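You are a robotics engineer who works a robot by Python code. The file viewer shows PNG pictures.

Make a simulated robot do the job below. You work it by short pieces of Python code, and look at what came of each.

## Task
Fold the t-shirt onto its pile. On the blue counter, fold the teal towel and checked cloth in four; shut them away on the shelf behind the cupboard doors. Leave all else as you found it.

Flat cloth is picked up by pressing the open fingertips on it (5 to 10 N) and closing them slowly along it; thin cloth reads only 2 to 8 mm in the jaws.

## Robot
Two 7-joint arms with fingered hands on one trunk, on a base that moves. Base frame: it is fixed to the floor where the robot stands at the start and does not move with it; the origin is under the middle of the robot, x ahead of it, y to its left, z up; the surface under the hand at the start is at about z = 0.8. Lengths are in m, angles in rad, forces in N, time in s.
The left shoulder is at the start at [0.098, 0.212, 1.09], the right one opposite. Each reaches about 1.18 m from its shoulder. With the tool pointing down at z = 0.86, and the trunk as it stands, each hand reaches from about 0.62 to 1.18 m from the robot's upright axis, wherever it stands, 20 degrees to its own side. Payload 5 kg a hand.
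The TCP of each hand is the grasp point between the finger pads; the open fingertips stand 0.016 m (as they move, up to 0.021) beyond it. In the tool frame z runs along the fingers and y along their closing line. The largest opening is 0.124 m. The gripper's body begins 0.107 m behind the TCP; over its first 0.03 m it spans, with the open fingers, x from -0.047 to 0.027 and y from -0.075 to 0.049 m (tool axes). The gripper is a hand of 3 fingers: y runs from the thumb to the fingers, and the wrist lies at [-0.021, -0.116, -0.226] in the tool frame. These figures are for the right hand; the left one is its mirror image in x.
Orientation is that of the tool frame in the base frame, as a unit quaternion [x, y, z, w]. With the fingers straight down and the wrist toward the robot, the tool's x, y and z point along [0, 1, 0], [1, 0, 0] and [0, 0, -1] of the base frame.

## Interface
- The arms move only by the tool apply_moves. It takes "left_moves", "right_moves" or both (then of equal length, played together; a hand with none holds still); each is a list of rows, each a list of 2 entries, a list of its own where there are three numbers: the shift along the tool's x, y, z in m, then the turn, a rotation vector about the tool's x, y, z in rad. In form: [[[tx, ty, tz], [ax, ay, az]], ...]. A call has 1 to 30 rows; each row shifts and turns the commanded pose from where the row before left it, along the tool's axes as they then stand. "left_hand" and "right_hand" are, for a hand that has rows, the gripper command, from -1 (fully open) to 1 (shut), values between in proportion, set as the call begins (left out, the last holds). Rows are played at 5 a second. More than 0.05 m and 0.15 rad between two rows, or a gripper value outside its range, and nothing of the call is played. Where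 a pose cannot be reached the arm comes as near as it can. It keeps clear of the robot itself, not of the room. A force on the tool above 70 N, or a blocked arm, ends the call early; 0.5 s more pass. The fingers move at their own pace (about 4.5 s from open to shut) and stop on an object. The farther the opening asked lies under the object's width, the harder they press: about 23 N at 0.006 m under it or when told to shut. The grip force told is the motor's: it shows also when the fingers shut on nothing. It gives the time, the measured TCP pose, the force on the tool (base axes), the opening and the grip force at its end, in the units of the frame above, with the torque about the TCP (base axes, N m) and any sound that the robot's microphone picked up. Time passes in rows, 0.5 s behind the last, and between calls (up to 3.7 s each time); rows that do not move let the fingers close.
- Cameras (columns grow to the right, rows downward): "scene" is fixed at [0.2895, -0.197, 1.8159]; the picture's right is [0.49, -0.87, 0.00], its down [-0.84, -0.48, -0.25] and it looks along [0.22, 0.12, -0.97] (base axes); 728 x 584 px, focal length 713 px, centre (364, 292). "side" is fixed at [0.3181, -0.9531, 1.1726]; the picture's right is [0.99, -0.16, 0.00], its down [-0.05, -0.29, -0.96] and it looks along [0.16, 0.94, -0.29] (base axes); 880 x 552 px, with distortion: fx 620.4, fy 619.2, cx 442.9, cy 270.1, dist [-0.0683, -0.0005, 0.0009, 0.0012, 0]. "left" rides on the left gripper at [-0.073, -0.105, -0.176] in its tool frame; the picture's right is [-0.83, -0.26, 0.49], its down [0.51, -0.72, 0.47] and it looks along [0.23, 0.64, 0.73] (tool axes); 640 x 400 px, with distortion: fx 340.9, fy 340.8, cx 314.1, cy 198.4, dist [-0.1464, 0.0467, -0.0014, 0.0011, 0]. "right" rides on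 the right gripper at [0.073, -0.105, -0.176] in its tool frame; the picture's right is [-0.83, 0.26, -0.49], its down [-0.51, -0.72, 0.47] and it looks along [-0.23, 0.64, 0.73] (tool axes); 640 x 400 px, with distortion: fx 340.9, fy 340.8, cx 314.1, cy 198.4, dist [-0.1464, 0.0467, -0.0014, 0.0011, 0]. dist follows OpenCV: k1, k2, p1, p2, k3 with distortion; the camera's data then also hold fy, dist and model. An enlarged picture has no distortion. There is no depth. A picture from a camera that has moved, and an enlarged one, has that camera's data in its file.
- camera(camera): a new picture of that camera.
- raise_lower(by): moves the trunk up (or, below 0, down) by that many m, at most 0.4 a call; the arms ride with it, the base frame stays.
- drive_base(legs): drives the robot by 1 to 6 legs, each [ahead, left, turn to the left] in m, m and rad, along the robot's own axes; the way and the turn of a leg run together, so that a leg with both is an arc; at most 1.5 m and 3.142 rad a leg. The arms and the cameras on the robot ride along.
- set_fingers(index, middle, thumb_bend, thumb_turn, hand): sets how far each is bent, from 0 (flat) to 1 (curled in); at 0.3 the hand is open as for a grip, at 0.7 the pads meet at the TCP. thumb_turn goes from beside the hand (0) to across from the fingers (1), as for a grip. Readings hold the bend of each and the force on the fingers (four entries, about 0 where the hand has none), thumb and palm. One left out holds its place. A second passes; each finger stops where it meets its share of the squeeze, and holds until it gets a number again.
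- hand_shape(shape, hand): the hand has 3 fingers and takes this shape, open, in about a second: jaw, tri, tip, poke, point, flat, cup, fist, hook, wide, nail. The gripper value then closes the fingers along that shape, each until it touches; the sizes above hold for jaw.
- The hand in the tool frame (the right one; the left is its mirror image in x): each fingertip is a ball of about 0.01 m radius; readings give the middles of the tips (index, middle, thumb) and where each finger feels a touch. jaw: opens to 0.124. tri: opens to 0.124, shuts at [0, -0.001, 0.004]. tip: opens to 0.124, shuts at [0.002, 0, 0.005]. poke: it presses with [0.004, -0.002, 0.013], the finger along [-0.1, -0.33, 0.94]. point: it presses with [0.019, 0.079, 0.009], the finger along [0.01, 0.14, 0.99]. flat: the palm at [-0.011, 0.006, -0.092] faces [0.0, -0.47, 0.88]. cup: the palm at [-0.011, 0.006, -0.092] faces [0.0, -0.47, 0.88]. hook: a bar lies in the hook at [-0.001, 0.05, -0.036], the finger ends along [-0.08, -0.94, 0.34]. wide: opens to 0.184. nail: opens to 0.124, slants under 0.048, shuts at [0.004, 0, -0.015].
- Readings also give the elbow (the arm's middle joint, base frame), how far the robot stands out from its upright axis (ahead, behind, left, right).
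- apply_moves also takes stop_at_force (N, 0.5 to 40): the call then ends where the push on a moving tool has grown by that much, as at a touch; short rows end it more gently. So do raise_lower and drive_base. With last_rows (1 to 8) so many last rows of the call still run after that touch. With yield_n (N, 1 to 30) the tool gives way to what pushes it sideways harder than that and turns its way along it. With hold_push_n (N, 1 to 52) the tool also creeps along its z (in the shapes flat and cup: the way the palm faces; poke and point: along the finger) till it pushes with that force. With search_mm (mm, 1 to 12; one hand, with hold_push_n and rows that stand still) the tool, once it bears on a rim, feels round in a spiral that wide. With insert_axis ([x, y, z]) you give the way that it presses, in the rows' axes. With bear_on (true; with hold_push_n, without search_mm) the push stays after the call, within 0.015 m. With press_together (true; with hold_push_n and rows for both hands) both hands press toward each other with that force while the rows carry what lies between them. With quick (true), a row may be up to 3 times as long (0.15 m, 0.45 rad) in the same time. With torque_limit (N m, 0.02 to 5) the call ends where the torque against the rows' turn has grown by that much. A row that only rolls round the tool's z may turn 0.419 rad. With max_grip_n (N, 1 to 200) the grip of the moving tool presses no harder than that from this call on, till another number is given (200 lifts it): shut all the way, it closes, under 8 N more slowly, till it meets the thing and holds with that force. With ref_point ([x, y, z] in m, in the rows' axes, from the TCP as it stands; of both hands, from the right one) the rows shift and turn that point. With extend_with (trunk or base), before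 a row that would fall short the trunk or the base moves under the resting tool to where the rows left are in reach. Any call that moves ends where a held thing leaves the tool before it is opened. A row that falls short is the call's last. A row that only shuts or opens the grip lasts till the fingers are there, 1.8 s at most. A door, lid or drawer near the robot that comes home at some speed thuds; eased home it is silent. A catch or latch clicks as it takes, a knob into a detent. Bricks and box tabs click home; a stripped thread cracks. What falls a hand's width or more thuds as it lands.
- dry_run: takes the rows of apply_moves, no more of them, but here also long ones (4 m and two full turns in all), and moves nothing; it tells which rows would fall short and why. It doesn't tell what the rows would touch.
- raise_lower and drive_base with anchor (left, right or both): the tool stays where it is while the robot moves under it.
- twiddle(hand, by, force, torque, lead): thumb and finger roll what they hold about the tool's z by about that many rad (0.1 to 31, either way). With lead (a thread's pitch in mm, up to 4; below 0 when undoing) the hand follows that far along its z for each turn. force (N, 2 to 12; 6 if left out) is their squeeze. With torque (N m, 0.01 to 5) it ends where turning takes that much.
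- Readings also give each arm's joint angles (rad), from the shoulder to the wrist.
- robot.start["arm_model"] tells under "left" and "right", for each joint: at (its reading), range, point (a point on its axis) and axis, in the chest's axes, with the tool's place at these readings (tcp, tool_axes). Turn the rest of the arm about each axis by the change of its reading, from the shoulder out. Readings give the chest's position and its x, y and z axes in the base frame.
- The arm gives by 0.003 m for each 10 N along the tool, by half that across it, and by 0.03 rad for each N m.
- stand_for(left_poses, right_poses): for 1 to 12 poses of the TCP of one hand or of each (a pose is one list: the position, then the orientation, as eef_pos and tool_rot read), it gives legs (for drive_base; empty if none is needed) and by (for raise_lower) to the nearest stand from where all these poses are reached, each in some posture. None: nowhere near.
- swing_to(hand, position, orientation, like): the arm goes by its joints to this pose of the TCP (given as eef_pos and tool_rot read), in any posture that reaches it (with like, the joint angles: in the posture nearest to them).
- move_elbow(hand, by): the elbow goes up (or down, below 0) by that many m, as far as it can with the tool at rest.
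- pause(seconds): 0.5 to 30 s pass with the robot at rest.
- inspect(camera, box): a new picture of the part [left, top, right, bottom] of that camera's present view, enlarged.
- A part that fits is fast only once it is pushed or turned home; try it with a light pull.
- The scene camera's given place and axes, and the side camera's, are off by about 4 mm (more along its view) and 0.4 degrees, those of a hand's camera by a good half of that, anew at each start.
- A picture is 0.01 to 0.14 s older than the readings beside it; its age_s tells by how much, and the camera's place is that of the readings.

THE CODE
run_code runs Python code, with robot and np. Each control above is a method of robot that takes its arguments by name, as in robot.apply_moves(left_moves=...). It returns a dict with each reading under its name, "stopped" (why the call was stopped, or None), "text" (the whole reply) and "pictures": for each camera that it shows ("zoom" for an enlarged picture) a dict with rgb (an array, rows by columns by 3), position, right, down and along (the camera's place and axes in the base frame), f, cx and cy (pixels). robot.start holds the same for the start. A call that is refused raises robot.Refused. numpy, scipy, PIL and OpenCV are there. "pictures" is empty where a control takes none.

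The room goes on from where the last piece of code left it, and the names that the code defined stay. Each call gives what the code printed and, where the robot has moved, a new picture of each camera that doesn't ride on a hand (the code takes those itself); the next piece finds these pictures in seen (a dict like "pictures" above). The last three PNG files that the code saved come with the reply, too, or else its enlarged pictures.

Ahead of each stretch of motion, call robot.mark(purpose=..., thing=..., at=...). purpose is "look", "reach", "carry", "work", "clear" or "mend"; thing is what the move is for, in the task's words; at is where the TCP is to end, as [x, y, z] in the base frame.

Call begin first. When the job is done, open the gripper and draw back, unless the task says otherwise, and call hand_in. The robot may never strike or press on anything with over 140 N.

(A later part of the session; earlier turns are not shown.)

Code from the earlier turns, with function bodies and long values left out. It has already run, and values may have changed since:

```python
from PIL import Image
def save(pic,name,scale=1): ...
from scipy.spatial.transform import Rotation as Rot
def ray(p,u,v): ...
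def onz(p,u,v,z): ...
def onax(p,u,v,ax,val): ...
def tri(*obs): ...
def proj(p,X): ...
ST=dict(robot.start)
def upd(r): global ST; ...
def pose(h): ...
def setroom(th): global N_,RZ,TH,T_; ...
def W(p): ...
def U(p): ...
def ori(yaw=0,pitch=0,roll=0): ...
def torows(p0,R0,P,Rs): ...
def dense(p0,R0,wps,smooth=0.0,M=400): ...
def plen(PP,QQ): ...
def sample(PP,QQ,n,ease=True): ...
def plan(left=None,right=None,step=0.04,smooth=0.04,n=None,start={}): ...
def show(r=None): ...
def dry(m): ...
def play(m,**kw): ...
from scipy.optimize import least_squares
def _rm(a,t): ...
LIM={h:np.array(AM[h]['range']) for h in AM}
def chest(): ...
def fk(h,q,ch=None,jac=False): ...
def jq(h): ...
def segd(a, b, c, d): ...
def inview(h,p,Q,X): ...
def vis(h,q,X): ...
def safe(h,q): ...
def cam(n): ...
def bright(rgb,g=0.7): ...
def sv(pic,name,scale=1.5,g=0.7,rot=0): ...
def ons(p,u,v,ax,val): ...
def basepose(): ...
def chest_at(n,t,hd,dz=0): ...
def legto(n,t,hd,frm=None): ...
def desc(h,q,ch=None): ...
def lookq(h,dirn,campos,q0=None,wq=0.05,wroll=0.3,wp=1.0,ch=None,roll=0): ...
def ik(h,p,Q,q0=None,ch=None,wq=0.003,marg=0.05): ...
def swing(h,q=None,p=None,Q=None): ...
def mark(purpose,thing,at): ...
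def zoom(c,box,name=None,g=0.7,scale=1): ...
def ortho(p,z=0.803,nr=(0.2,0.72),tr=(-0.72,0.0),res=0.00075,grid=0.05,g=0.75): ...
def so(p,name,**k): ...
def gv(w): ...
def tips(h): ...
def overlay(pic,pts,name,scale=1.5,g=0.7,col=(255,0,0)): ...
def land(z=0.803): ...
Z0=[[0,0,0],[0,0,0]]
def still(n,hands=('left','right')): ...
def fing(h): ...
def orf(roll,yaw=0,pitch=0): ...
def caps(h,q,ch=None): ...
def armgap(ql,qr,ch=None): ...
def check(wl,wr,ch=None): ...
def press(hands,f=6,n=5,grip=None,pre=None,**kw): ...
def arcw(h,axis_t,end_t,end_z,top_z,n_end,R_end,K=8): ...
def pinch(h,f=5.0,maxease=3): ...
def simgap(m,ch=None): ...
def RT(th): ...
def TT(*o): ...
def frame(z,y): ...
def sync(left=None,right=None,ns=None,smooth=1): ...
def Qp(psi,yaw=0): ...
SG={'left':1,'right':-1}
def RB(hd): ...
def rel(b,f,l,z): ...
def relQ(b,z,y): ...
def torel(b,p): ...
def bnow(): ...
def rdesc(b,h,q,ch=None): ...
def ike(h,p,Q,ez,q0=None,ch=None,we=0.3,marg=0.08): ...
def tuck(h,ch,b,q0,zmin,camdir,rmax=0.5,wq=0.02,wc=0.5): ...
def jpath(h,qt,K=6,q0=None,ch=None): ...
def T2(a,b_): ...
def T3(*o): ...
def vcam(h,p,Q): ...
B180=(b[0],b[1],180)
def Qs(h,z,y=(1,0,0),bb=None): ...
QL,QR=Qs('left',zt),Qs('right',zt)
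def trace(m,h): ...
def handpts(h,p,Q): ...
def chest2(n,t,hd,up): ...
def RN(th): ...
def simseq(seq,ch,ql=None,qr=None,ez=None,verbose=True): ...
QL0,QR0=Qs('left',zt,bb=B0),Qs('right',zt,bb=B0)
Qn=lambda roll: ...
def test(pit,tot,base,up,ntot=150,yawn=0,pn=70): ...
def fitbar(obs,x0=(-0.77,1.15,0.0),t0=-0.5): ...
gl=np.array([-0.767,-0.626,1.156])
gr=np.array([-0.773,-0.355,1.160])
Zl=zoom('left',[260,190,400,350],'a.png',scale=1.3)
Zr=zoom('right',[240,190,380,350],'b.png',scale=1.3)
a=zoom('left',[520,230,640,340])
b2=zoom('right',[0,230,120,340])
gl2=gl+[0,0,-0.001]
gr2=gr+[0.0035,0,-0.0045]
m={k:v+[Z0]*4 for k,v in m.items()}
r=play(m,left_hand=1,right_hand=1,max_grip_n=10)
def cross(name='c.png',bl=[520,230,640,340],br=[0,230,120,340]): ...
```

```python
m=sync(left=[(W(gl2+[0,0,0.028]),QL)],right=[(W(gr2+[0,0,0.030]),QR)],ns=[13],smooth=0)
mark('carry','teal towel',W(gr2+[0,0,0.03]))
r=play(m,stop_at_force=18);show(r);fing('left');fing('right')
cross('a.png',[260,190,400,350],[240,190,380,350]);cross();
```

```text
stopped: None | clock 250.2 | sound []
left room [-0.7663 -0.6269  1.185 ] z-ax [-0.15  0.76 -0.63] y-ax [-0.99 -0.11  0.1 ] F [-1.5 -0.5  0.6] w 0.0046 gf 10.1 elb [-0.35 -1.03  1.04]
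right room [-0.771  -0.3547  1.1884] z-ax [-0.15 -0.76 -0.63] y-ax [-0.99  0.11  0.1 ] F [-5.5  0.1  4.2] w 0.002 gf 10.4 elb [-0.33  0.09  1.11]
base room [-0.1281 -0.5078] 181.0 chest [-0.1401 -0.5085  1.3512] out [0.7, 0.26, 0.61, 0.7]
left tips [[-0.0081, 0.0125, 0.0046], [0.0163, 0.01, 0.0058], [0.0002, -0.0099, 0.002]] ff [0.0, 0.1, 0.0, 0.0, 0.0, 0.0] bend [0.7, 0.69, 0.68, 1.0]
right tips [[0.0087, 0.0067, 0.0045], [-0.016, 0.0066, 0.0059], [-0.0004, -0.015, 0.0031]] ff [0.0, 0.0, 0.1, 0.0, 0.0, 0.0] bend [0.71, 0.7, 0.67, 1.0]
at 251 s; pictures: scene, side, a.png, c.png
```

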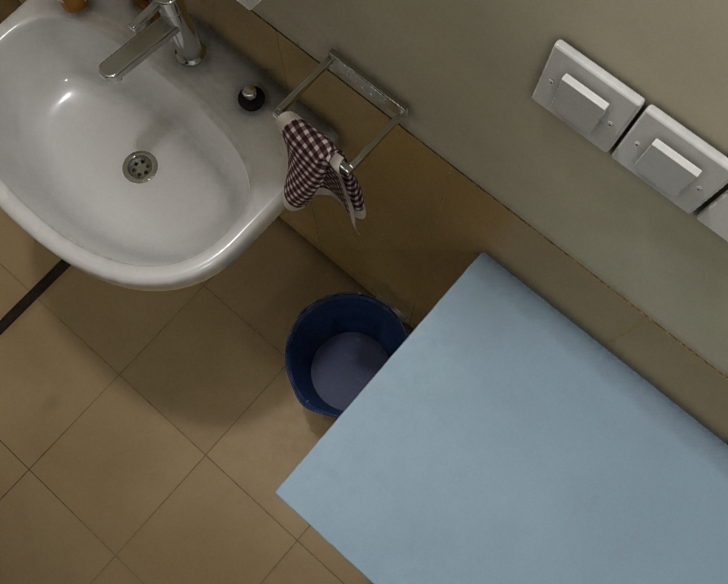

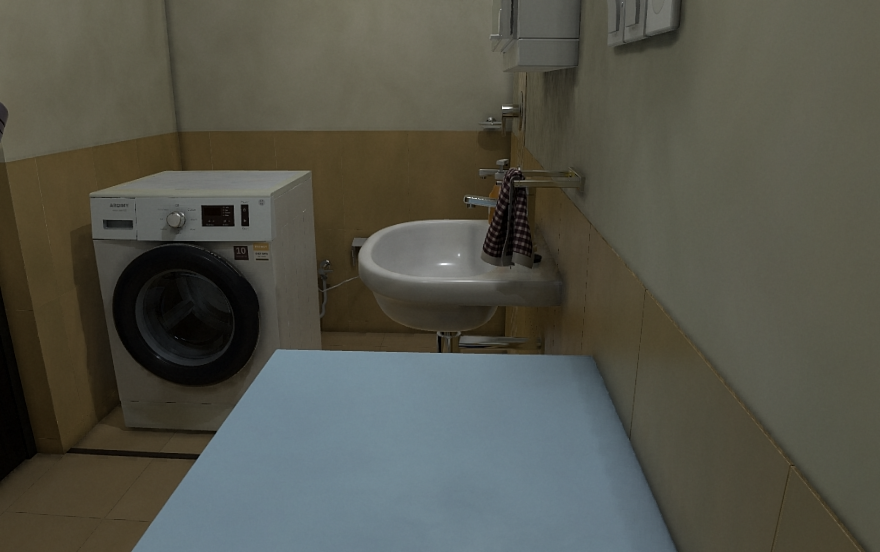

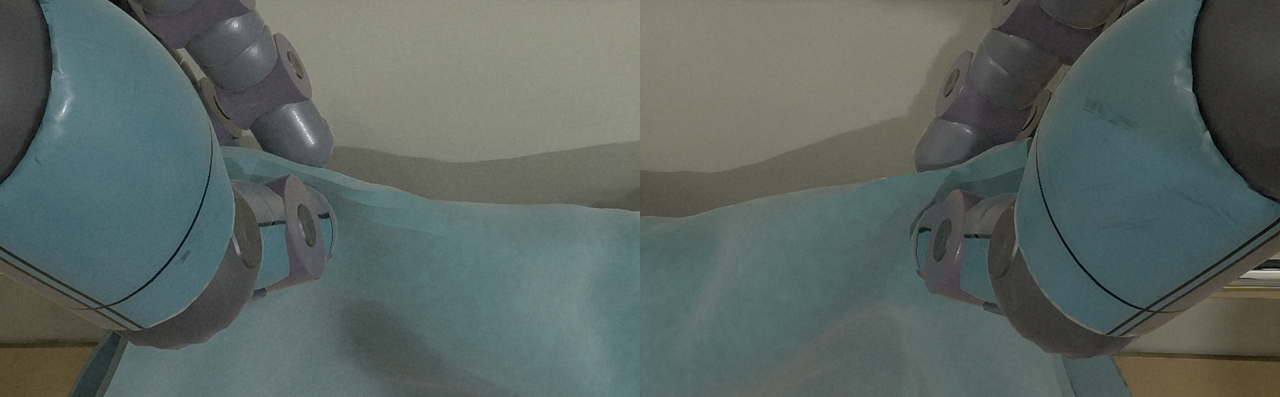

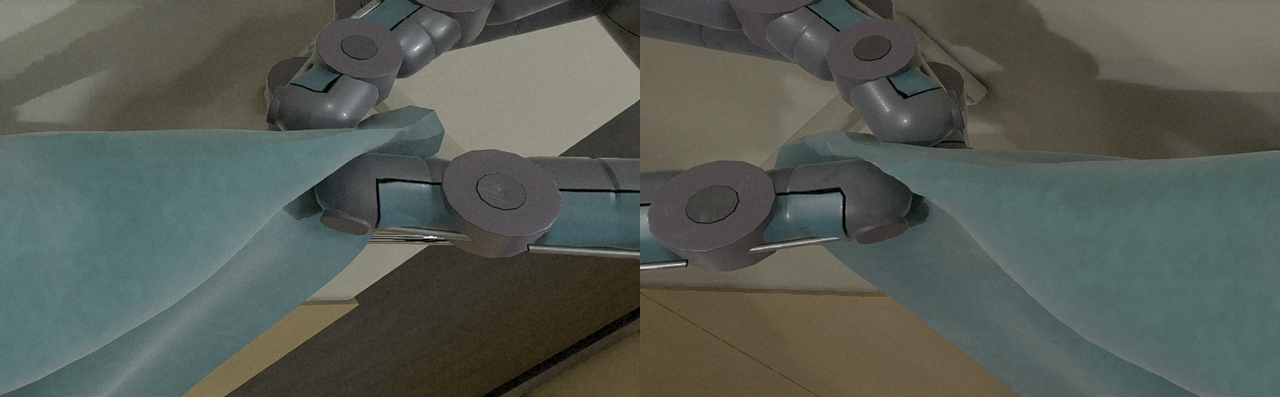

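```python
def RTb(th,bb): return Rot.from_rotvec(W(RB(bb[2]).apply([0,1,0]))*np.radians(th))
pl,pr=U(pose('left')[0]),U(pose('right')[0])
def both(n,z,pit,wid=0.003):
    return (W([n,pl[1]-wid,z]),RTb(pit,B180)*QL),(W([n,pr[1]+wid,z+0.003]),RTb(pit,B180)*QR)
ws=[both(-0.755,1.33,5),both(-0.70,1.43,18),both(-0.625,1.36,22),both(-0.62,1.15,18),both(-0.60,1.0,8)]
m=plan(left=[w[0] for w in ws],right=[w[1] for w in ws],step=0.034,smooth=0.05);print(len(m['left_moves']))
b=bnow()
q={h:jq(h) for h in SG}
for h in SG:
    for i,(p,Q) in enumerate(trace(m,h)):
        q[h],e=ik(h,p,Q,q[h])
        if i%4==3 or i==len(m['left_moves'])-1: print(round(e,3),end='');rdesc(b,h,q[h])
dry(m)
```

```text
23
0.0  left q [ 0.98  0.72 -0.29  2.22  1.08 -1.37  1.29] tcp [0.63 0.11 1.29] elb [0.3  0.52 1.1 ] r0.60 wr [0.49 0.28 1.41] r0.57 cam [ 0.7  -0.34 -0.62]
0.0  left q [ 1.3   0.71 -0.3   2.17  1.35 -1.69  1.53] tcp [0.58 0.11 1.41] elb [0.37 0.51 1.19] r0.63 wr [0.47 0.28 1.56] r0.55 cam [ 0.56 -0.34 -0.76]
0.0  left q [ 1.1   0.79 -0.21  2.38  1.41 -1.69  1.65] tcp [0.5  0.11 1.33] elb [0.31 0.55 1.14] r0.63 wr [0.41 0.29 1.49] r0.50 cam [ 0.48 -0.34 -0.81]
0.003  left q [ 0.71  0.82 -0.17  2.46  1.2  -1.48  1.48] tcp [0.5  0.11 1.2 ] elb [0.21 0.56 1.07] r0.60 wr [0.4  0.29 1.36] r0.49 cam [ 0.5  -0.34 -0.79]
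0.006  left q [ 0.31  0.84 -0.17  2.46  0.94 -1.14  1.27] tcp [0.49 0.11 1.07] elb [0.09 0.56 1.02] r0.57 wr [0.38 0.29 1.22] r0.47 cam [ 0.58 -0.35 -0.73]
0.0  left q [ 0.1   0.8  -0.18  2.44  0.77 -0.93  1.15] tcp [0.47 0.11 1.  ] elb [0.01 0.55 1.01] r0.55 wr [0.35 0.29 1.14] r0.45 cam [ 0.65 -0.34 -0.68]
0.0  right q [ 0.97  0.97 -0.33  2.22  1.21 -1.18  1.32] tcp [ 0.63 -0.17  1.29] elb [ 0.24 -0.6   1.16] r0.65 wr [ 0.48 -0.34  1.42] r0.59 cam [ 0.71  0.32 -0.62]
0.0  right q [ 1.32  0.94 -0.36  2.17  1.48 -1.52  1.5 ] tcp [ 0.58 -0.17  1.41] elb [ 0.3  -0.59  1.23] r0.66 wr [ 0.46 -0.34  1.56] r0.57 cam [ 0.57  0.32 -0.76]
0.0  right q [ 1.07  1.09 -0.24  2.38  1.55 -1.45  1.6 ] tcp [ 0.49 -0.17  1.33] elb [ 0.22 -0.63  1.21] r0.67 wr [ 0.4  -0.33  1.49] r0.52 cam [ 0.49  0.32 -0.81]
0.001  right q [ 0.61  1.15 -0.15  2.46  1.33 -1.18  1.49] tcp [ 0.49 -0.17  1.2 ] elb [ 0.13 -0.65  1.17] r0.66 wr [ 0.39 -0.33  1.36] r0.51 cam [ 0.52  0.32 -0.79]
0.005  right q [ 0.18  1.11 -0.1   2.46  1.02 -0.89  1.35] tcp [ 0.48 -0.17  1.07] elb [ 0.05 -0.64  1.13] r0.64 wr [ 0.36 -0.34  1.22] r0.49 cam [ 0.6   0.33 -0.73]
0.0  right q [-0.02  1.02 -0.11  2.43  0.81 -0.73  1.26] tcp [ 0.47 -0.16  1.  ] elb [-0.   -0.62  1.09] r0.62 wr [ 0.34 -0.33  1.14] r0.47 cam [ 0.66  0.32 -0.68]
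every row is in reach
left fingertips at the last pose, as now bent (base frame): [[-0.723, -0.49, 1.003], [-0.721, -0.504, 0.983], [-0.701, -0.498, 0.999]]
right fingertips at the last pose, as now bent (base frame): [[-0.665, -0.233, 1.006], [-0.66, -0.22, 0.986], [-0.642, -0.234, 1.001]]
at 251 s; pictures: scene, side
```

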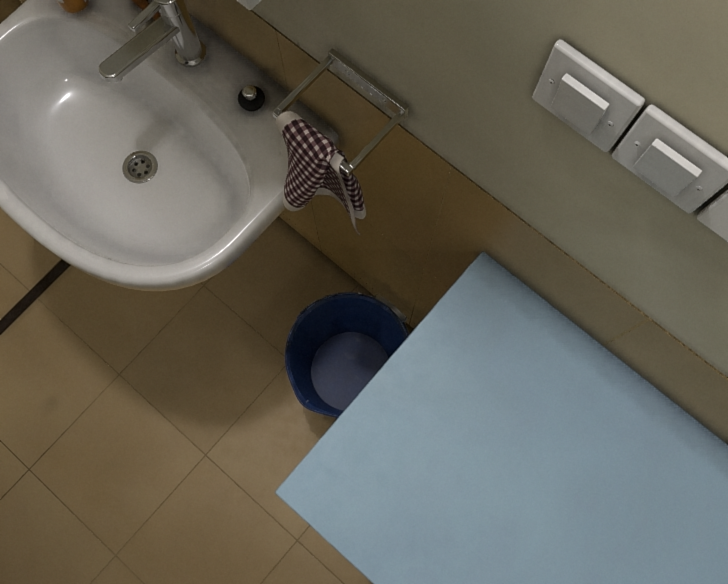

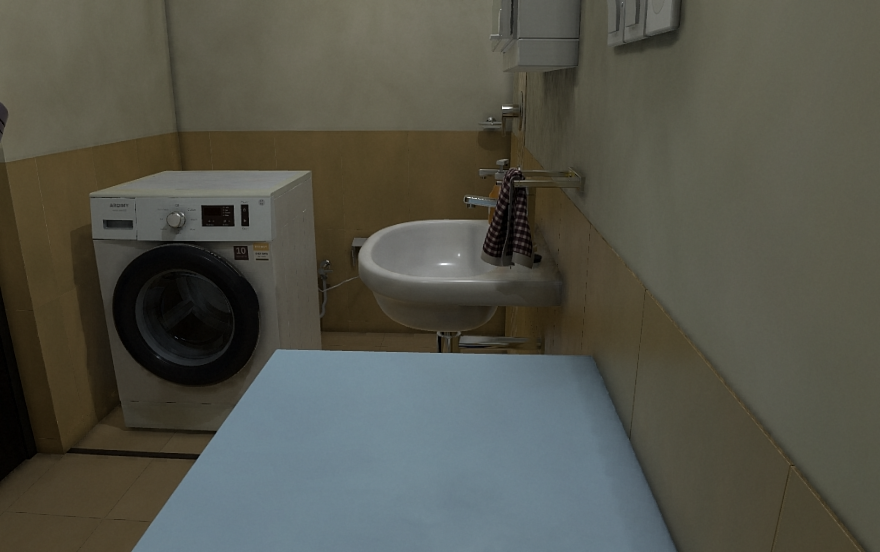

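```python
def both(n,z,pit,dt=0,wid=0.003):
    return (W([n,pl[1]-wid+dt,z]),RTb(pit,B180)*QL),(W([n,pr[1]+wid+dt,z+0.003]),RTb(pit,B180)*QR)
ws=[both(-0.755,1.33,5),both(-0.705,1.475,18,-0.01),both(-0.64,1.40,22,-0.02),both(-0.632,1.15,18,-0.025),both(-0.60,0.99,8,-0.025)]
m=plan(left=[w[0] for w in ws],right=[w[1] for w in ws],step=0.033,smooth=0.04);print(len(m['left_moves']))
print(max(np.hypot(U(p)[0]+0.77,U(p)[2]-1.155) for p,Q in trace(m,'left')))
d=dry(m)
if 'every row' in d['text']:
    mark('carry','teal towel',ws[-1][1][0])
    r=play(m,left_hand=1,right_hand=1,max_grip_n=200);show(r);fing('left');fing('right')
    b=bnow()
    for h in SG: rdesc(b,h,jq(h))
    La=cam('left');Ra=cam('right');sv(La,'a.png');sv(Ra,'b.png')
```

```text
26
0.3106557193680978
every row is in reach
left fingertips at the last pose, as now bent (base frame): [[-0.728, -0.514, 0.993], [-0.726, -0.529, 0.973], [-0.706, -0.523, 0.989]]
right fingertips at the last pose, as now bent (base frame): [[-0.67, -0.257, 0.995], [-0.665, -0.244, 0.976], [-0.647, -0.258, 0.991]]
stopped: None | clock 257.5 | sound []
left room [-0.5977 -0.6553  0.9897] z-ax [-0.06  0.75 -0.65] y-ax [-0.99 -0.11 -0.04] F [ 1.4 -0.7 -1.9] w 0.0027 gf 23.3 elb [-0.11 -1.07  1.02]
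right room [-0.5977 -0.3776  0.9927] z-ax [-0.06 -0.76 -0.65] y-ax [-0.99  0.12 -0.05] F [-1.1  0.2  1.2] w 0.0 gf 23.1 elb [-0.16  0.11  1.1 ]
base room [-0.1282 -0.5078] 181.0 chest [-0.1395 -0.5083  1.3511] out [0.53, 0.26, 0.66, 0.72]
left tips [[-0.0086, 0.011, 0.0042], [0.015, 0.0076, 0.0047], [-0.0018, -0.0101, 0.003]] ff [0.0, 0.1, 0.0, 0.0, 0.1, 0.0] bend [0.7, 0.7, 0.69, 1.0]
right tips [[0.0053, 0.0065, 0.0054], [-0.0148, 0.0029, 0.006], [-0.0013, -0.0142, 0.0044]] ff [0.0, 0.0, 0.0, 0.0, 0.0, 0.0] bend [0.7, 0.71, 0.68, 1.0]
  left q [ 0.04  0.84 -0.12  2.41  0.83 -0.87  1.1 ] tcp [0.47 0.14 0.99] elb [-0.    0.57  1.02] r0.57 wr [0.34 0.31 1.13] r0.46 cam [ 0.65 -0.34 -0.68]
  right q [ 0.08  1.06 -0.28  2.44  0.66 -0.72  1.42] tcp [ 0.47 -0.14  0.99] elb [ 0.02 -0.62  1.1 ] r0.62 wr [ 0.33 -0.31  1.13] r0.45 cam [ 0.66  0.32 -0.68]
at 258 s; pictures: scene, side, a.png, b.png
```

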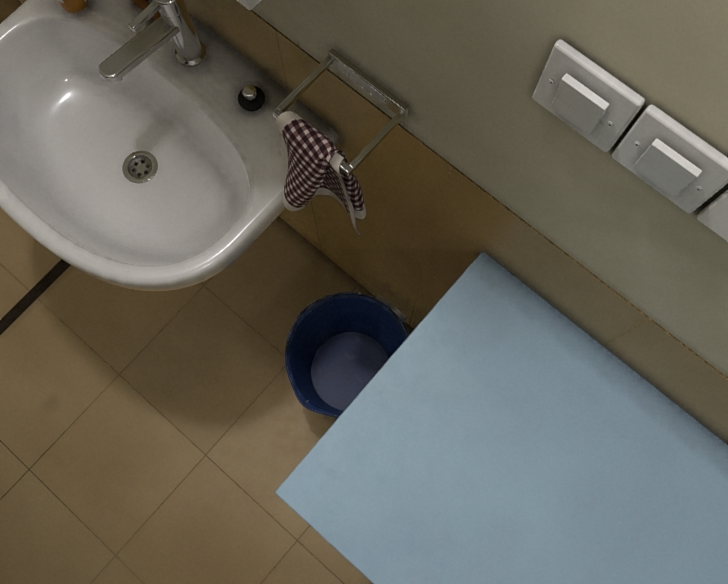

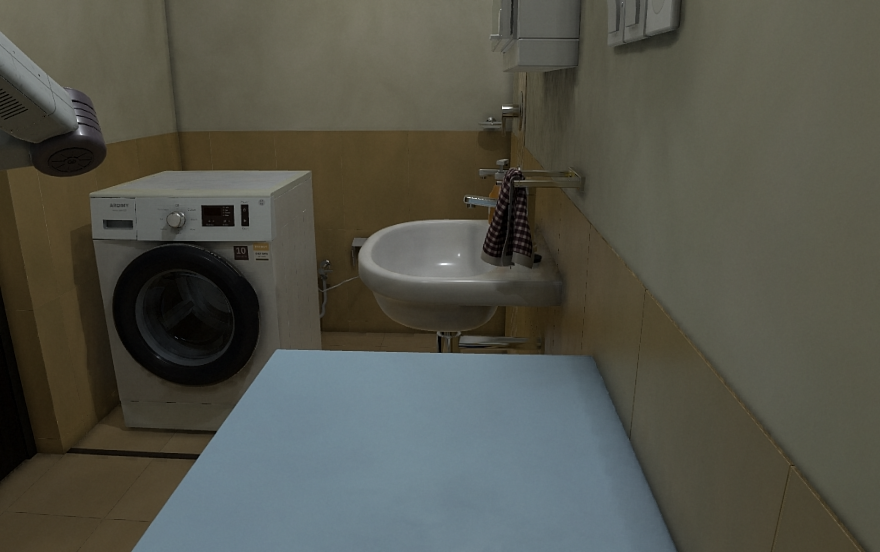

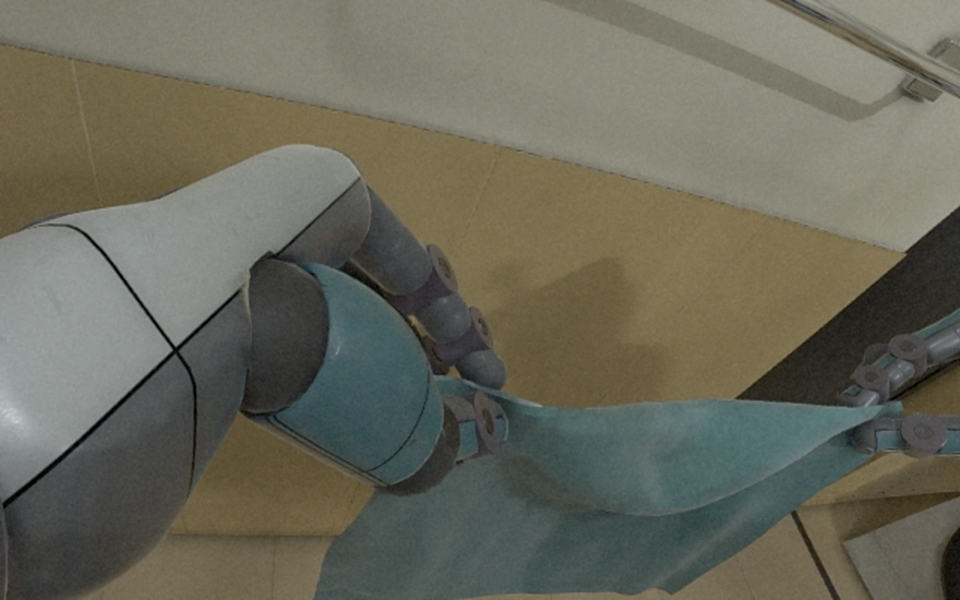

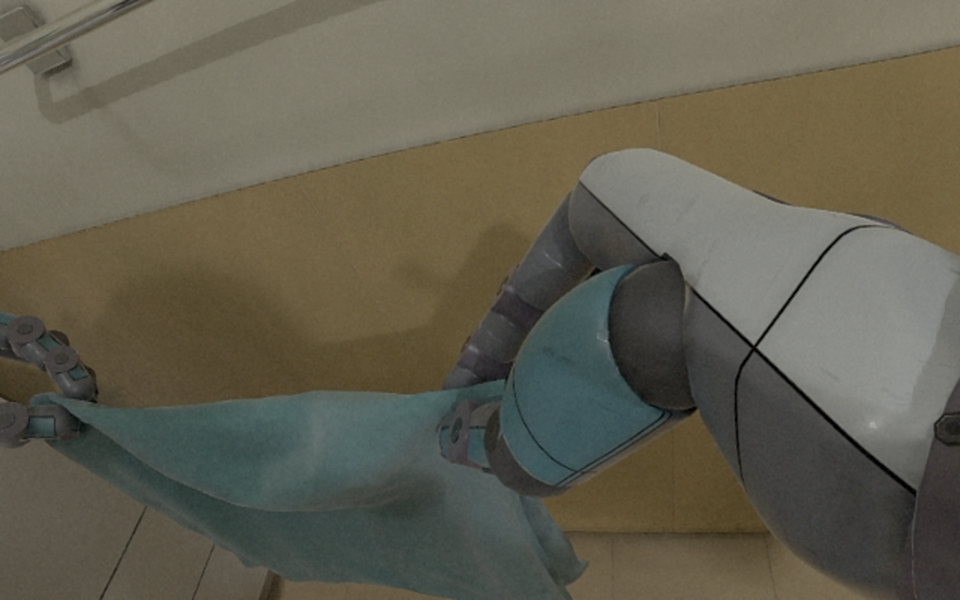

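```python
def ikc(h,p,Q,q0,ch,wl=0.02):
    "IK that keeps near q0 and away from limits, elbow out"
    Qm=Q.as_matrix();mid=LIM[h].mean(1);half=(LIM[h][:,1]-LIM[h][:,0])/2
    def f(q):
        a,A,pts=fk(h,q,ch);x=(q-mid)/half
        return np.r_[3*(a-p),Rot.from_matrix(A@Qm.T).as_rotvec(),0.01*(q-q0),wl*np.maximum(0,np.abs(x)-0.7)/0.3]
    s=least_squares(f,np.clip(q0,LIM[h][:,0]+.06,LIM[h][:,1]-.06),bounds=(LIM[h][:,0]+.05,LIM[h][:,1]-.05))
    return s.x,np.linalg.norm(s.fun[:6])
def margin(h,q): return np.minimum(q-LIM[h][:,0],LIM[h][:,1]-q)
def Qnear(roll,yaw,dip):
    "fingers along +n, yawed, dipped; roll 0 = fingers on top, thumb under; negative roll turns the top to the left"
    z=np.array([np.cos(np.radians(yaw))*np.cos(np.radians(dip)),np.sin(np.radians(yaw))*np.cos(np.radians(dip)),-np.sin(np.radians(dip))])
    return frame(z,[0,0,1])*Rot.from_rotvec([0,0,np.radians(roll)])
def flipseq(tl,tr,nf,nn,pit,tot,y0,y1,ntot=160,K=8):
    PR=RT(pit)*QR0;out=[]
    for k in range(K+1):
        s=k/K;a=np.pi*s;t=(tl+tr)/2+(tr-tl)/2*np.cos(a);z=0.82+0.02*s+0.13*np.sin(a)
        out.append((([nn,t,z],Qnear(-ntot*s,y0+(y1-y0)*s,10+15*s)),([nf,t,z+0.02],RN(-tot*s)*PR)))
    return out
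def evalflip(base,up,sq,ql0,qr0,verbose=False):
    ch=chest2(*base,up);ql,qr=ql0,qr0;E=[];M=[];G=[];WB=[]
    for a,b_ in sq:
        ql,e1=ikc('left',W(a[0]),a[1],ql,ch);qr,e2=ikc('right',W(b_[0]),b_[1],qr,ch)
        E.append((e1,e2));M.append((margin('left',ql).min(),margin('right',qr).min()));G.append(armgap(ql,qr,ch)[0])
        if verbose:
            for h,q in(('left',ql),('right',qr)):
                p,Q,pts=fk(h,q,ch);print('   ',h[0],np.round(q,2),'elb',U(pts[3]).round(2),'wr',U(pts[5]).round(2))
    return np.max(E,0).round(3),np.min(M,0).round(2),min(G)
qa=np.array([0.7,0.4,-0.9,1.7,-1.5,-1.2,1.6]);qb=np.array([0.7,0.4,-0.9,1.7,1.5,1.2,-1.4]);qc=np.array([0.3,0.4,0.0,1.7,1.0,-0.3,-0.5])
qr0=np.array([1.64,1.02,-1.56,1.56,1.78,-0.56,0.85])
for base in((-0.34,-0.25,0),(-0.34,-0.33,0),(-0.32,-0.35,10)):
  for up in(0.25,0.15):
    sq=flipseq(-0.175,-0.455,0.455,0.21,25,105,-30,-5)
    print(base,up,[evalflip(base,up,sq,q0,qr0) for q0 in(qa,qb)])
```

```text
(-0.34, -0.25, 0) 0.25 [(array([0.001, 0.009]), array([0.05, 0.05]), np.float64(0.01)), (array([0.001, 0.009]), array([0.19, 0.05]), np.float64(0.01))]
(-0.34, -0.25, 0) 0.15 [(array([0.001, 0.001]), array([0.15, 0.05]), np.float64(0.091)), (array([0.001, 0.001]), array([0.15, 0.05]), np.float64(0.091))]
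(-0.34, -0.33, 0) 0.25 [(array([0.001, 0.144]), array([0.17, 0.05]), np.float64(0.029)), (array([0.001, 0.144]), array([0.07, 0.05]), np.float64(0.029))]
(-0.34, -0.33, 0) 0.15 [(array([0.001, 0.045]), array([0.05, 0.05]), np.float64(0.059)), (array([0.001, 0.045]), array([0.06, 0.05]), np.float64(0.059))]
(-0.32, -0.35, 10) 0.25 [(array([0.   , 0.029]), array([0.23, 0.05]), np.float64(0.028)), (array([0.001, 0.029]), array([0.05, 0.05]), np.float64(0.028))]
(-0.32, -0.35, 10) 0.15 [(array([0.001, 0.001]), array([0.07, 0.05]), np.float64(0.114)), (array([0.001, 0.001]), array([0.07, 0.05]), np.float64(0.114))]
at 258 s; pictures: none, as the robot has not moved
```

```python
for base in((-0.32,-0.35,15),(-0.32,-0.40,20),(-0.33,-0.30,10),(-0.30,-0.45,25)):
  for up in(0.25,0.15):
    sq=flipseq(-0.175,-0.455,0.455,0.21,20,100,-25,0)
    print(base,up,[evalflip(base,up,sq,q0,qr0) for q0 in(qa,qb)])
sq=flipseq(-0.175,-0.455,0.455,0.21,20,100,-25,0)
evalflip((-0.32,-0.37,18),0.17,sq,qa,qr0,True)
```

```text
(-0.32, -0.35, 15) 0.25 [(array([0.001, 0.001]), array([0.15, 0.18]), np.float64(0.098)), (array([0.001, 0.001]), array([0.11, 0.18]), np.float64(0.098))]
(-0.32, -0.35, 15) 0.15 [(array([0.001, 0.001]), array([0.14, 0.12]), np.float64(0.121)), (array([0.001, 0.001]), array([0.14, 0.12]), np.float64(0.121))]
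(-0.32, -0.4, 20) 0.25 [(array([0.   , 0.001]), array([0.24, 0.19]), np.float64(0.093)), (array([0.001, 0.001]), array([0.05, 0.19]), np.float64(0.092))]
(-0.32, -0.4, 20) 0.15 [(array([0.001, 0.001]), array([0.13, 0.1 ]), np.float64(0.12)), (array([0.001, 0.001]), array([0.11, 0.1 ]), np.float64(0.12))]
(-0.33, -0.3, 10) 0.25 [(array([0.001, 0.001]), array([0.06, 0.2 ]), np.float64(0.095)), (array([0.001, 0.001]), array([0.18, 0.2 ]), np.float64(0.095))]
(-0.33, -0.3, 10) 0.15 [(array([0.001, 0.001]), array([0.15, 0.13]), np.float64(0.117)), (array([0.001, 0.001]), array([0.18, 0.13]), np.float64(0.117))]
(-0.3, -0.45, 25) 0.25 [(array([0.001, 0.001]), array([0.28, 0.17]), np.float64(0.096)), (array([0.003, 0.001]), array([0.05, 0.17]), np.float64(0.096))]
(-0.3, -0.45, 25) 0.15 [(array([0.001, 0.001]), array([0.1 , 0.08]), np.float64(0.125)), (array([0.001, 0.001]), array([0.05, 0.08]), np.float64(0.125))]
    l [ 0.85  0.39 -1.58  1.75 -1.86 -0.97  2.22] elb [-0.18  0.05  0.86] wr [-0.   -0.33  0.75]
    r [ 1.31  1.26 -1.38  1.83  1.03 -0.38  1.6 ] elb [ 0.08 -0.93  1.16] wr [ 0.36 -0.63  1.  ]
    l [ 0.76  0.36 -1.48  1.89 -1.64 -1.06  2.18] elb [-0.21  0.03  0.84] wr [-0.02 -0.37  0.81]
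    r [ 1.44  1.24 -1.35  1.93  0.96 -0.74  1.63] elb [ 0.1  -0.92  1.18] wr [ 0.36 -0.58  1.08]
    l [ 0.64  0.31 -1.35  2.03 -1.45 -1.16  2.17] elb [-0.25 -0.    0.82] wr [-0.04 -0.39  0.87]
    r [ 1.58  1.14 -1.35  1.97  0.93 -1.1   1.64] elb [ 0.14 -0.89  1.19] wr [ 0.36 -0.5   1.15]
    l [ 0.52  0.25 -1.2   2.15 -1.29 -1.25  2.18] elb [-0.29 -0.05  0.8 ] wr [-0.04 -0.39  0.93]
    r [ 1.71  0.97 -1.41  1.95  0.9  -1.41  1.64] elb [ 0.19 -0.82  1.2 ] wr [ 0.36 -0.41  1.2 ]
    l [ 0.37  0.14 -1.01  2.25 -1.15 -1.3   2.2 ] elb [-0.33 -0.11  0.79] wr [-0.04 -0.37  0.99]
    r [ 2.02  0.76 -1.76  1.85  1.   -1.52  1.72] elb [ 0.25 -0.73  1.28] wr [ 0.36 -0.3   1.21]
    l [ 0.28  0.02 -0.83  2.31 -1.   -1.38  2.24] elb [-0.35 -0.17  0.79] wr [-0.02 -0.34  1.03]
    r [ 2.14  0.51 -1.95  1.7   1.1  -1.6   1.74] elb [ 0.27 -0.61  1.33] wr [ 0.36 -0.2   1.2 ]
    l [ 0.25 -0.07 -0.67  2.33 -0.82 -1.49  2.36] elb [-0.35 -0.21  0.79] wr [ 0.   -0.3   1.05]
    r [ 2.14  0.27 -2.08  1.51  1.18 -1.68  1.69] elb [ 0.27 -0.5   1.33] wr [ 0.36 -0.11  1.15]
    l [ 0.24 -0.14 -0.53  2.31 -0.64 -1.59  2.53] elb [-0.34 -0.24  0.8 ] wr [ 0.03 -0.27  1.04]
    r [ 2.07  0.07 -2.18  1.28  1.2  -1.76  1.59] elb [ 0.26 -0.41  1.3 ] wr [ 0.36 -0.03  1.09]
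    l [ 0.24 -0.2  -0.4   2.27 -0.45 -1.64  2.75] elb [-0.33 -0.27  0.8 ] wr [ 0.05 -0.23  1.03]
    r [ 1.9  -0.05 -2.17  1.04  1.06 -1.89  1.43] elb [ 0.24 -0.35  1.22] wr [0.36 0.01 1.  ]
at 258 s; pictures: none, as the robot has not moved
```

```python
def legpath(legs,b0=None,K=10):
    b0=basepose() if b0 is None else b0;out=[];x=np.array(b0,float)
    for a,l,th in legs:
        for k in range(K):
            hd=x[2]+th/K/2;x=x+[(a*np.cos(hd)-l*np.sin(hd))/K,(a*np.sin(hd)+l*np.cos(hd))/K,th/K];out.append((x[0],x[1],np.degrees(x[2])))
    return out
def chain(stops):
    b=bnow();legs=[];frm=b
    for s in stops:
        legs.append(legto(*s,frm=frm));frm=s
    return legs
b=bnow();print(b)
legs=chain([(-0.125,-0.48,90),(-0.24,-0.41,52),(-0.33,-0.33,12)]);print(np.round(legs,3))
P={'lel':torel(b,np.array(ST['left_elbow'])),'rel':torel(b,np.array(ST['right_elbow'])),'tr':np.array([0.49,-0.18,0.75]),'tl':np.array([0.49,0.18,0.75])}
for s in legpath(legs,K=4): print(np.round(s,2),{k:U(rel(s,*v))[:2].round(2).tolist() for k,v in P.items()})
```

```text
(np.float64(-0.12818578280305717), np.float64(-0.5077867515868915), np.float64(181.0289112809382))
[[ 0.019 -0.025 -1.589]
 [ 0.029  0.134 -0.663]
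 [-0.035  0.118 -0.698]]
[ -0.13  -0.5  158.27] {'lel': [-0.34, -1.03], 'rel': [0.08, 0.09], 'tr': [-0.52, -0.15], 'tl': [-0.65, -0.49]}
[ -0.13  -0.49 135.51] {'lel': [-0.53, -0.9], 'rel': [0.29, -0.03], 'tr': [-0.36, -0.02], 'tl': [-0.61, -0.28]}
[ -0.13  -0.49 112.76] {'lel': [-0.65, -0.71], 'rel': [0.43, -0.22], 'tr': [-0.15, 0.04], 'tl': [-0.49, -0.1]}
[-0.12 -0.48 90.  ] {'lel': [-0.69, -0.48], 'rel': [0.5, -0.46], 'tr': [0.06, 0.01], 'tl': [-0.3, 0.01]}
[-0.16 -0.47 80.5 ] {'lel': [-0.72, -0.38], 'rel': [0.46, -0.55], 'tr': [0.1, -0.02], 'tl': [-0.25, 0.04]}
[-0.19 -0.45 71.  ] {'lel': [-0.73, -0.27], 'rel': [0.41, -0.63], 'tr': [0.14, -0.05], 'tl': [-0.2, 0.07]}
[-0.22 -0.43 61.5 ] {'lel': [-0.72, -0.17], 'rel': [0.34, -0.71], 'tr': [0.18, -0.09], 'tl': [-0.14, 0.08]}
[-0.24 -0.41 52.  ] {'lel': [-0.69, -0.06], 'rel': [0.26, -0.77], 'tr': [0.2, -0.13], 'tl': [-0.08, 0.09]}
[-0.27 -0.4  42.  ] {'lel': [-0.65, 0.02], 'rel': [0.17, -0.84], 'tr': [0.22, -0.2], 'tl': [-0.02, 0.07]}
[-0.29 -0.38 32.  ] {'lel': [-0.6, 0.1], 'rel': [0.06, -0.89], 'tr': [0.22, -0.27], 'tl': [0.03, 0.03]}
[-0.31 -0.36 22.  ] {'lel': [-0.53, 0.17], 'rel': [-0.06, -0.92], 'tr': [0.21, -0.34], 'tl': [0.07, -0.0]}
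[-0.33 -0.33 12.  ] {'lel': [-0.45, 0.22], 'rel': [-0.18, -0.93], 'tr': [0.19, -0.4], 'tl': [0.11, -0.05]}
at 258 s; pictures: none, as the robot has not moved
```

```python
legs=chain([(-0.125,-0.43,88),(-0.175,-0.335,60),(-0.295,-0.30,40),(-0.335,-0.32,12)]);print(np.round(legs,3))
for s in legpath(legs,K=3)[2:]: print(np.round(s,2),{k:U(rel(s,*v))[:2].round(2).tolist() for k,v in P.items()})
mark('carry','teal towel',rel((-0.335,-0.32,12),0.47,-0.14,0.99))
r=upd(robot.drive_base(legs=legs));show(r)
La=cam('left');Ra=cam('right');sv(La,'a.png');sv(Ra,'b.png')
```

```text
[[ 0.06  -0.064 -1.624]
 [ 0.078  0.075 -0.489]
 [-0.051  0.115 -0.349]
 [-0.045 -0.    -0.489]]
[-0.12 -0.43 88.  ] {'lel': [-0.69, -0.41], 'rel': [0.5, -0.43], 'tr': [0.07, 0.05], 'tl': [-0.29, 0.07]}
[-0.15 -0.4  78.67] {'lel': [-0.7, -0.29], 'rel': [0.47, -0.5], 'tr': [0.13, 0.04], 'tl': [-0.23, 0.12]}
[-0.16 -0.37 69.33] {'lel': [-0.69, -0.17], 'rel': [0.43, -0.57], 'tr': [0.18, 0.03], 'tl': [-0.16, 0.15]}
[-0.18 -0.33 60.  ] {'lel': [-0.67, -0.05], 'rel': [0.38, -0.62], 'tr': [0.23, 0.0], 'tl': [-0.09, 0.18]}
[-0.22 -0.33 53.33] {'lel': [-0.67, 0.01], 'rel': [0.3, -0.68], 'tr': [0.22, -0.04], 'tl': [-0.07, 0.17]}
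[-0.26 -0.32 46.67] {'lel': [-0.67, 0.07], 'rel': [0.21, -0.73], 'tr': [0.21, -0.08], 'tl': [-0.05, 0.16]}
[-0.3 -0.3 40. ] {'lel': [-0.66, 0.13], 'rel': [0.12, -0.76], 'tr': [0.2, -0.12], 'tl': [-0.04, 0.15]}
[-0.31 -0.31 30.67] {'lel': [-0.6, 0.18], 'rel': [0.03, -0.83], 'tr': [0.21, -0.21], 'tl': [0.02, 0.1]}
[-0.32 -0.31 21.33] {'lel': [-0.53, 0.21], 'rel': [-0.07, -0.89], 'tr': [0.2, -0.3], 'tl': [0.07, 0.03]}
[-0.34 -0.32 12.  ] {'lel': [-0.46, 0.23], 'rel': [-0.18, -0.92], 'tr': [0.18, -0.39], 'tl': [0.11, -0.04]}
stopped: None | clock 266.4 | sound []
left room [ 0.1052 -0.0881  0.9896] z-ax [ 0.19 -0.73 -0.65] y-ax [ 0.96  0.29 -0.04] F [-1.3  0.4 -2.1] w 0.0022 gf 23.6 elb [-0.45  0.24  1.02]
right room [ 0.1553 -0.3611  0.9927] z-ax [-0.08  0.76 -0.65] y-ax [ 1.    0.06 -0.05] F [ 1.3 -0.   1.4] w 0.0 gf 23.1 elb [-0.18 -0.92  1.1 ]
base room [-0.3298 -0.3137] 11.4 chest [-0.319  -0.3147  1.351 ] out [0.53, 0.26, 0.66, 0.72]
at 267 s; pictures: scene, side, a.png, b.png
```

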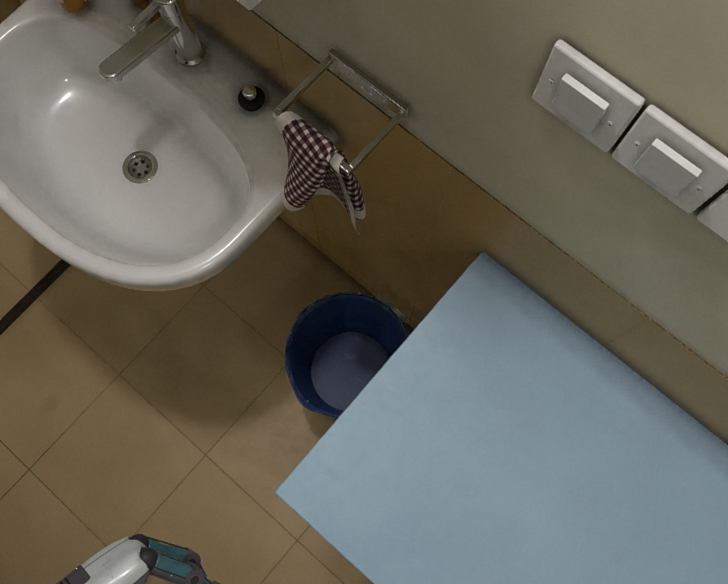

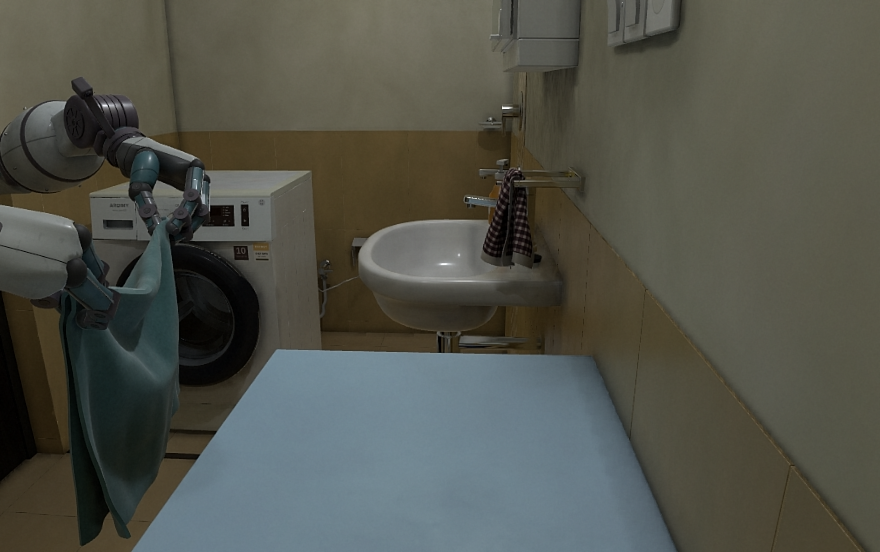

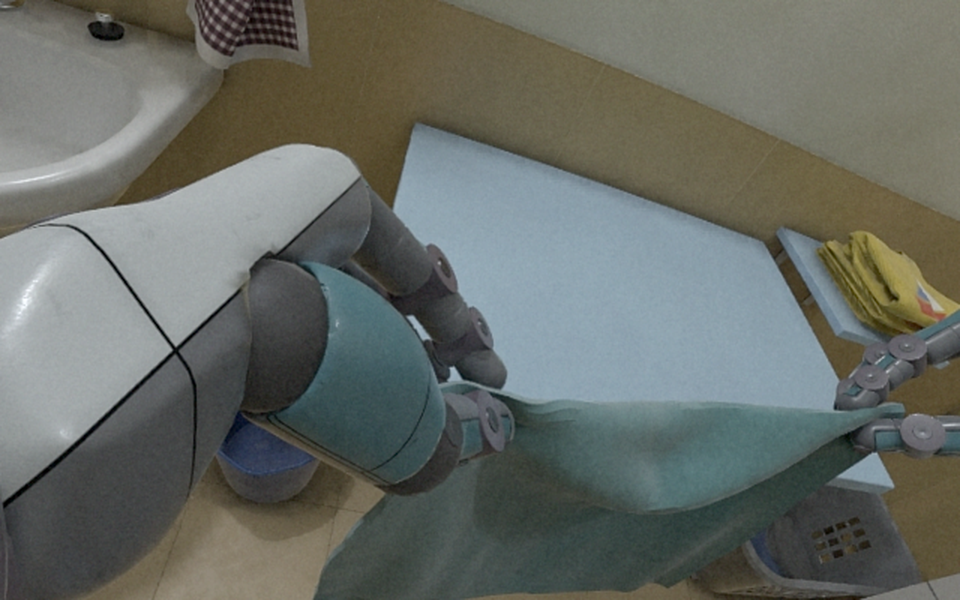

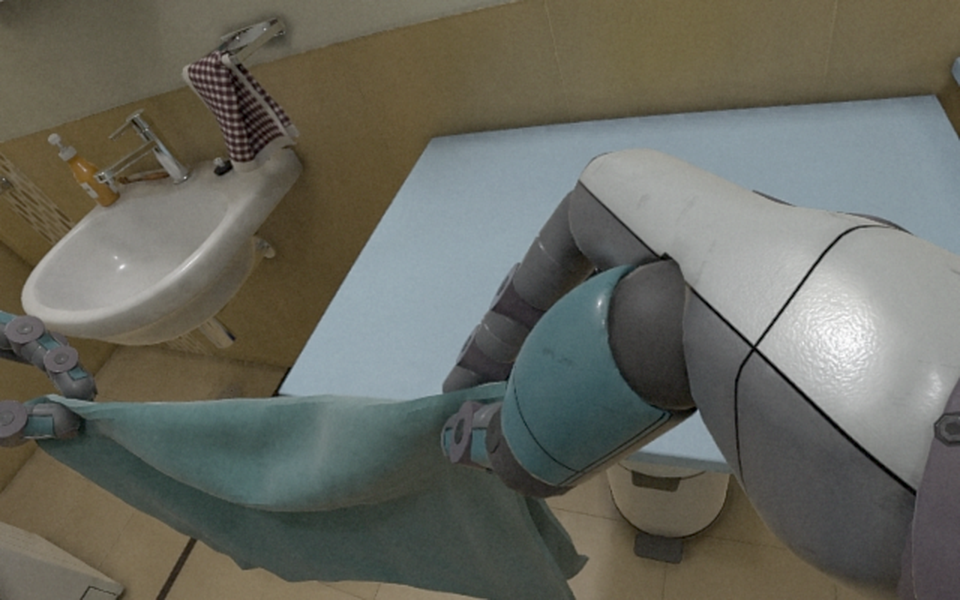

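```python
def T15(*o):
    x,e=TT(*[(p,u/1.5,v/1.5) for p,u,v in o]);return x.round(4),np.round(e,4)
print('front crease',T15((La,655,513),(Ra,270,510)),'back crease',T15((La,680,400),(Ra,320,393)))
print('counter far-left L',ons(La,416/1.5,123/1.5,2,0.8),'R',ons(Ra,432/1.5,138/1.5,2,0.8))
print('counter near-right L',ons(La,893/1.5,486/1.5,2,0.8),'near-left R',ons(Ra,279/1.5,394/1.5,2,0.8),'front edge R',ons(Ra,700/1.5,458/1.5,2,0.8))
Sd=cam('side')
print('corners',ons(Sd,83,545,1,-0.385),ons(Sd,128,537,1,-0.385))
Kc_r2=zoom('right',[105,0,215,125],'b.png');Kc_l2=zoom('left',[110,0,230,60])
zoom('side',[20,180,260,552],'a.png',scale=2);
```

```text
front crease (array([ 0.0993, -0.2214,  0.9274]), array([0.0001, 0.0001])) back crease (array([ 0.1664, -0.2391,  0.9526]), array([0.0015, 0.0015]))
counter far-left L [ 0.7018 -0.0477  0.8   ] R [ 0.7187 -0.0274  0.8   ]
counter near-right L [ 0.2291 -0.6813  0.8   ] near-left R [ 0.2347 -0.0307  0.8   ] front edge R [ 0.23   -0.4464  0.8   ]
corners [ 0.1158 -0.385   0.7273] [ 0.1673 -0.385   0.7413]
at 268 s; pictures: b.png, a.png
```

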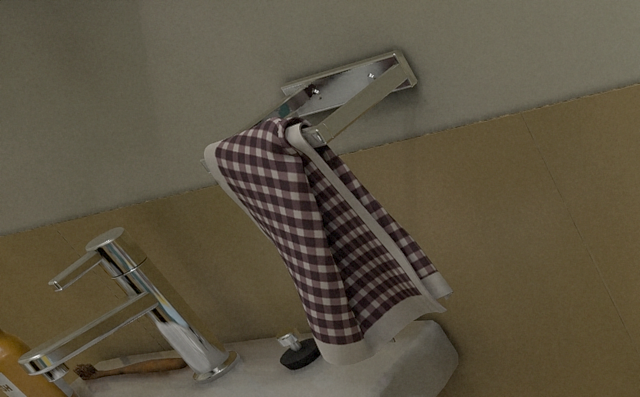

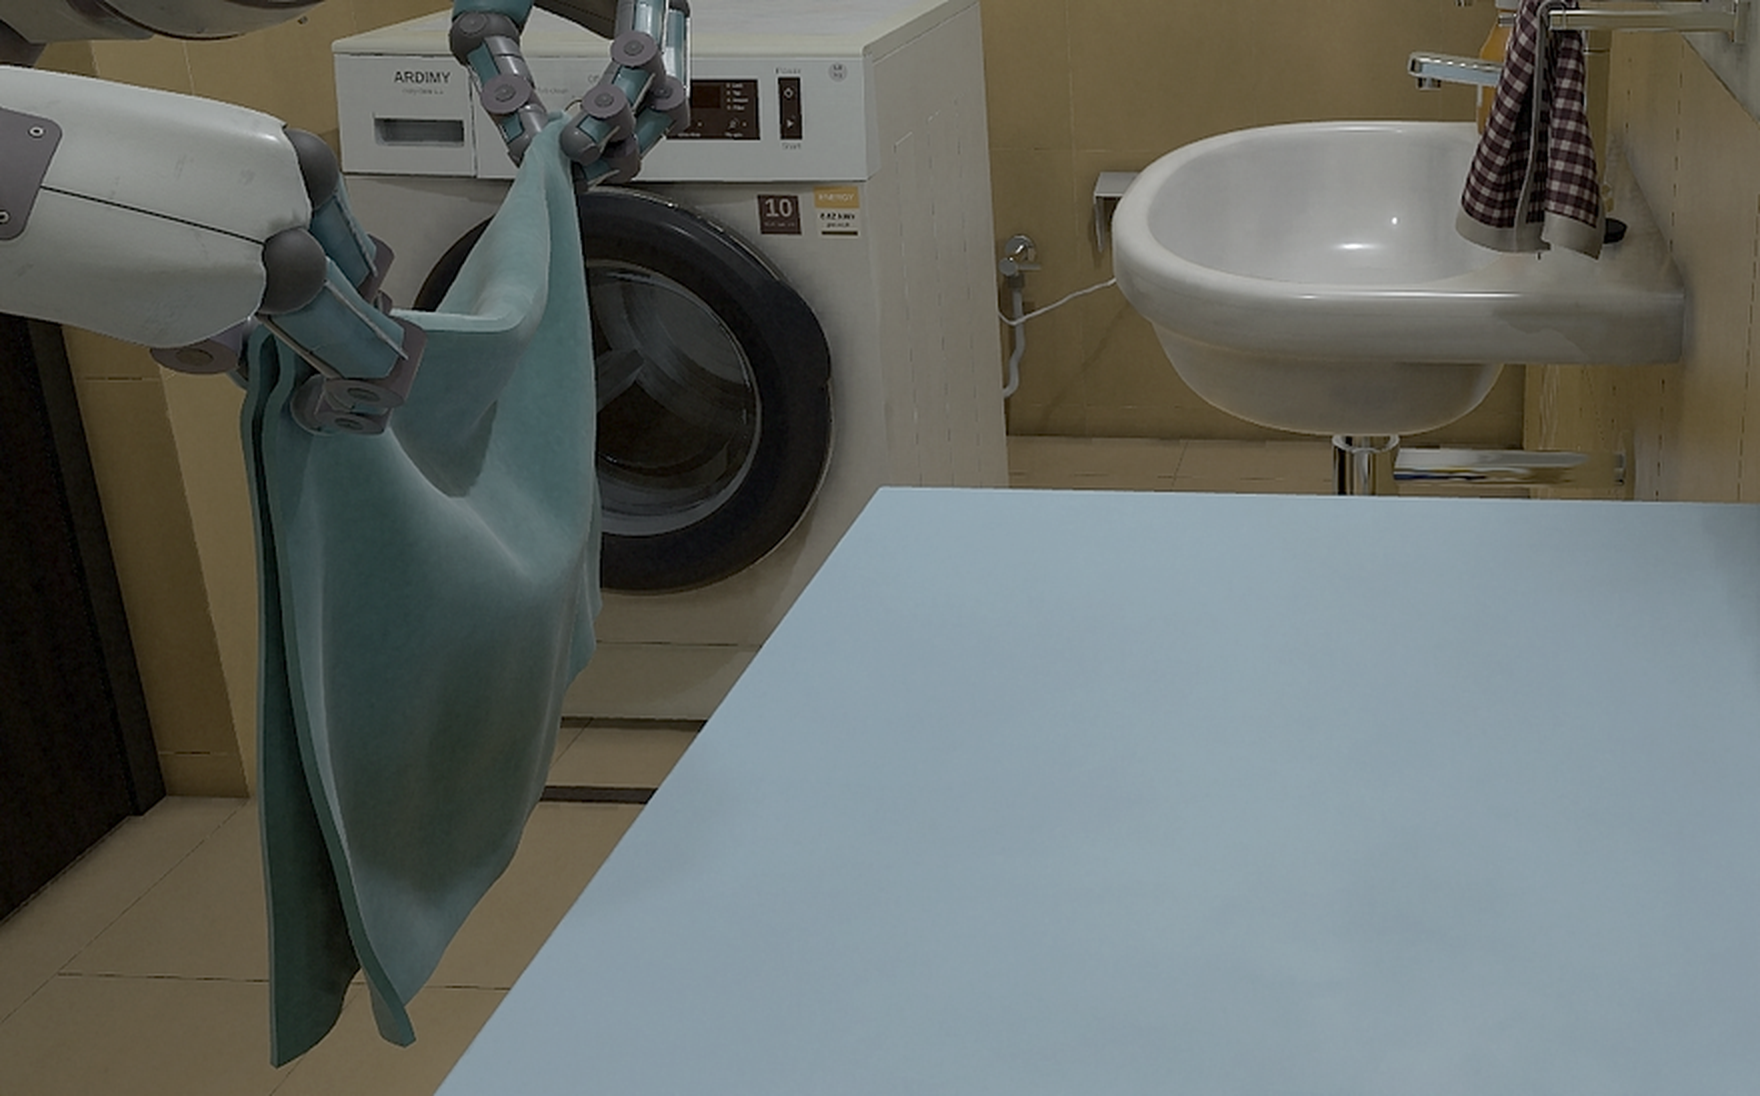

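```python
tl,tr=-0.150,-0.452
m=plan(left=[(W([0.17,tl,0.99]),RT(10)*QL0),(W([0.235,tl,0.975]),RT(12)*QL0)],right=[(W([0.175,tr,0.993]),RT(10)*QR0),(W([0.235,tr,0.978]),RT(12)*QR0)],n=10,smooth=0.02)
dry(m)
mark('carry','teal towel',W([0.235,tr,0.978]))
r=play(m);show(r)
La=cam('left');sv(La,'b.png')
zoom('side',[100,180,360,552],'a.png',scale=1.5);
```

```text
every row is in reach
left fingertips at the last pose, as now bent (base frame): [[0.21, -0.204, 0.978], [0.205, -0.187, 0.961], [0.189, -0.197, 0.977]]
right fingertips at the last pose, as now bent (base frame): [[0.148, -0.486, 0.977], [0.142, -0.495, 0.962], [0.127, -0.485, 0.975]]
stopped: None | clock 270.6 | sound []
left room [ 0.2347 -0.1518  0.9751] z-ax [ 0.01 -0.76 -0.65] y-ax [ 0.99  0.11 -0.11] F [-1.1 -2.  -2.4] w 0.0022 gf 23.2 elb [-0.27  0.2   0.98]
right room [ 0.2342 -0.4519  0.9781] z-ax [ 0.01  0.76 -0.65] y-ax [ 0.99 -0.11 -0.11] F [0.7 2.1 1.7] w 0.0 gf 23.0 elb [-0.18 -0.95  1.15]
base room [-0.33   -0.3137] 11.4 chest [-0.3199 -0.3153  1.3515] out [0.65, 0.26, 0.59, 0.75]
at 271 s; pictures: scene, side, b.png, a.png
```

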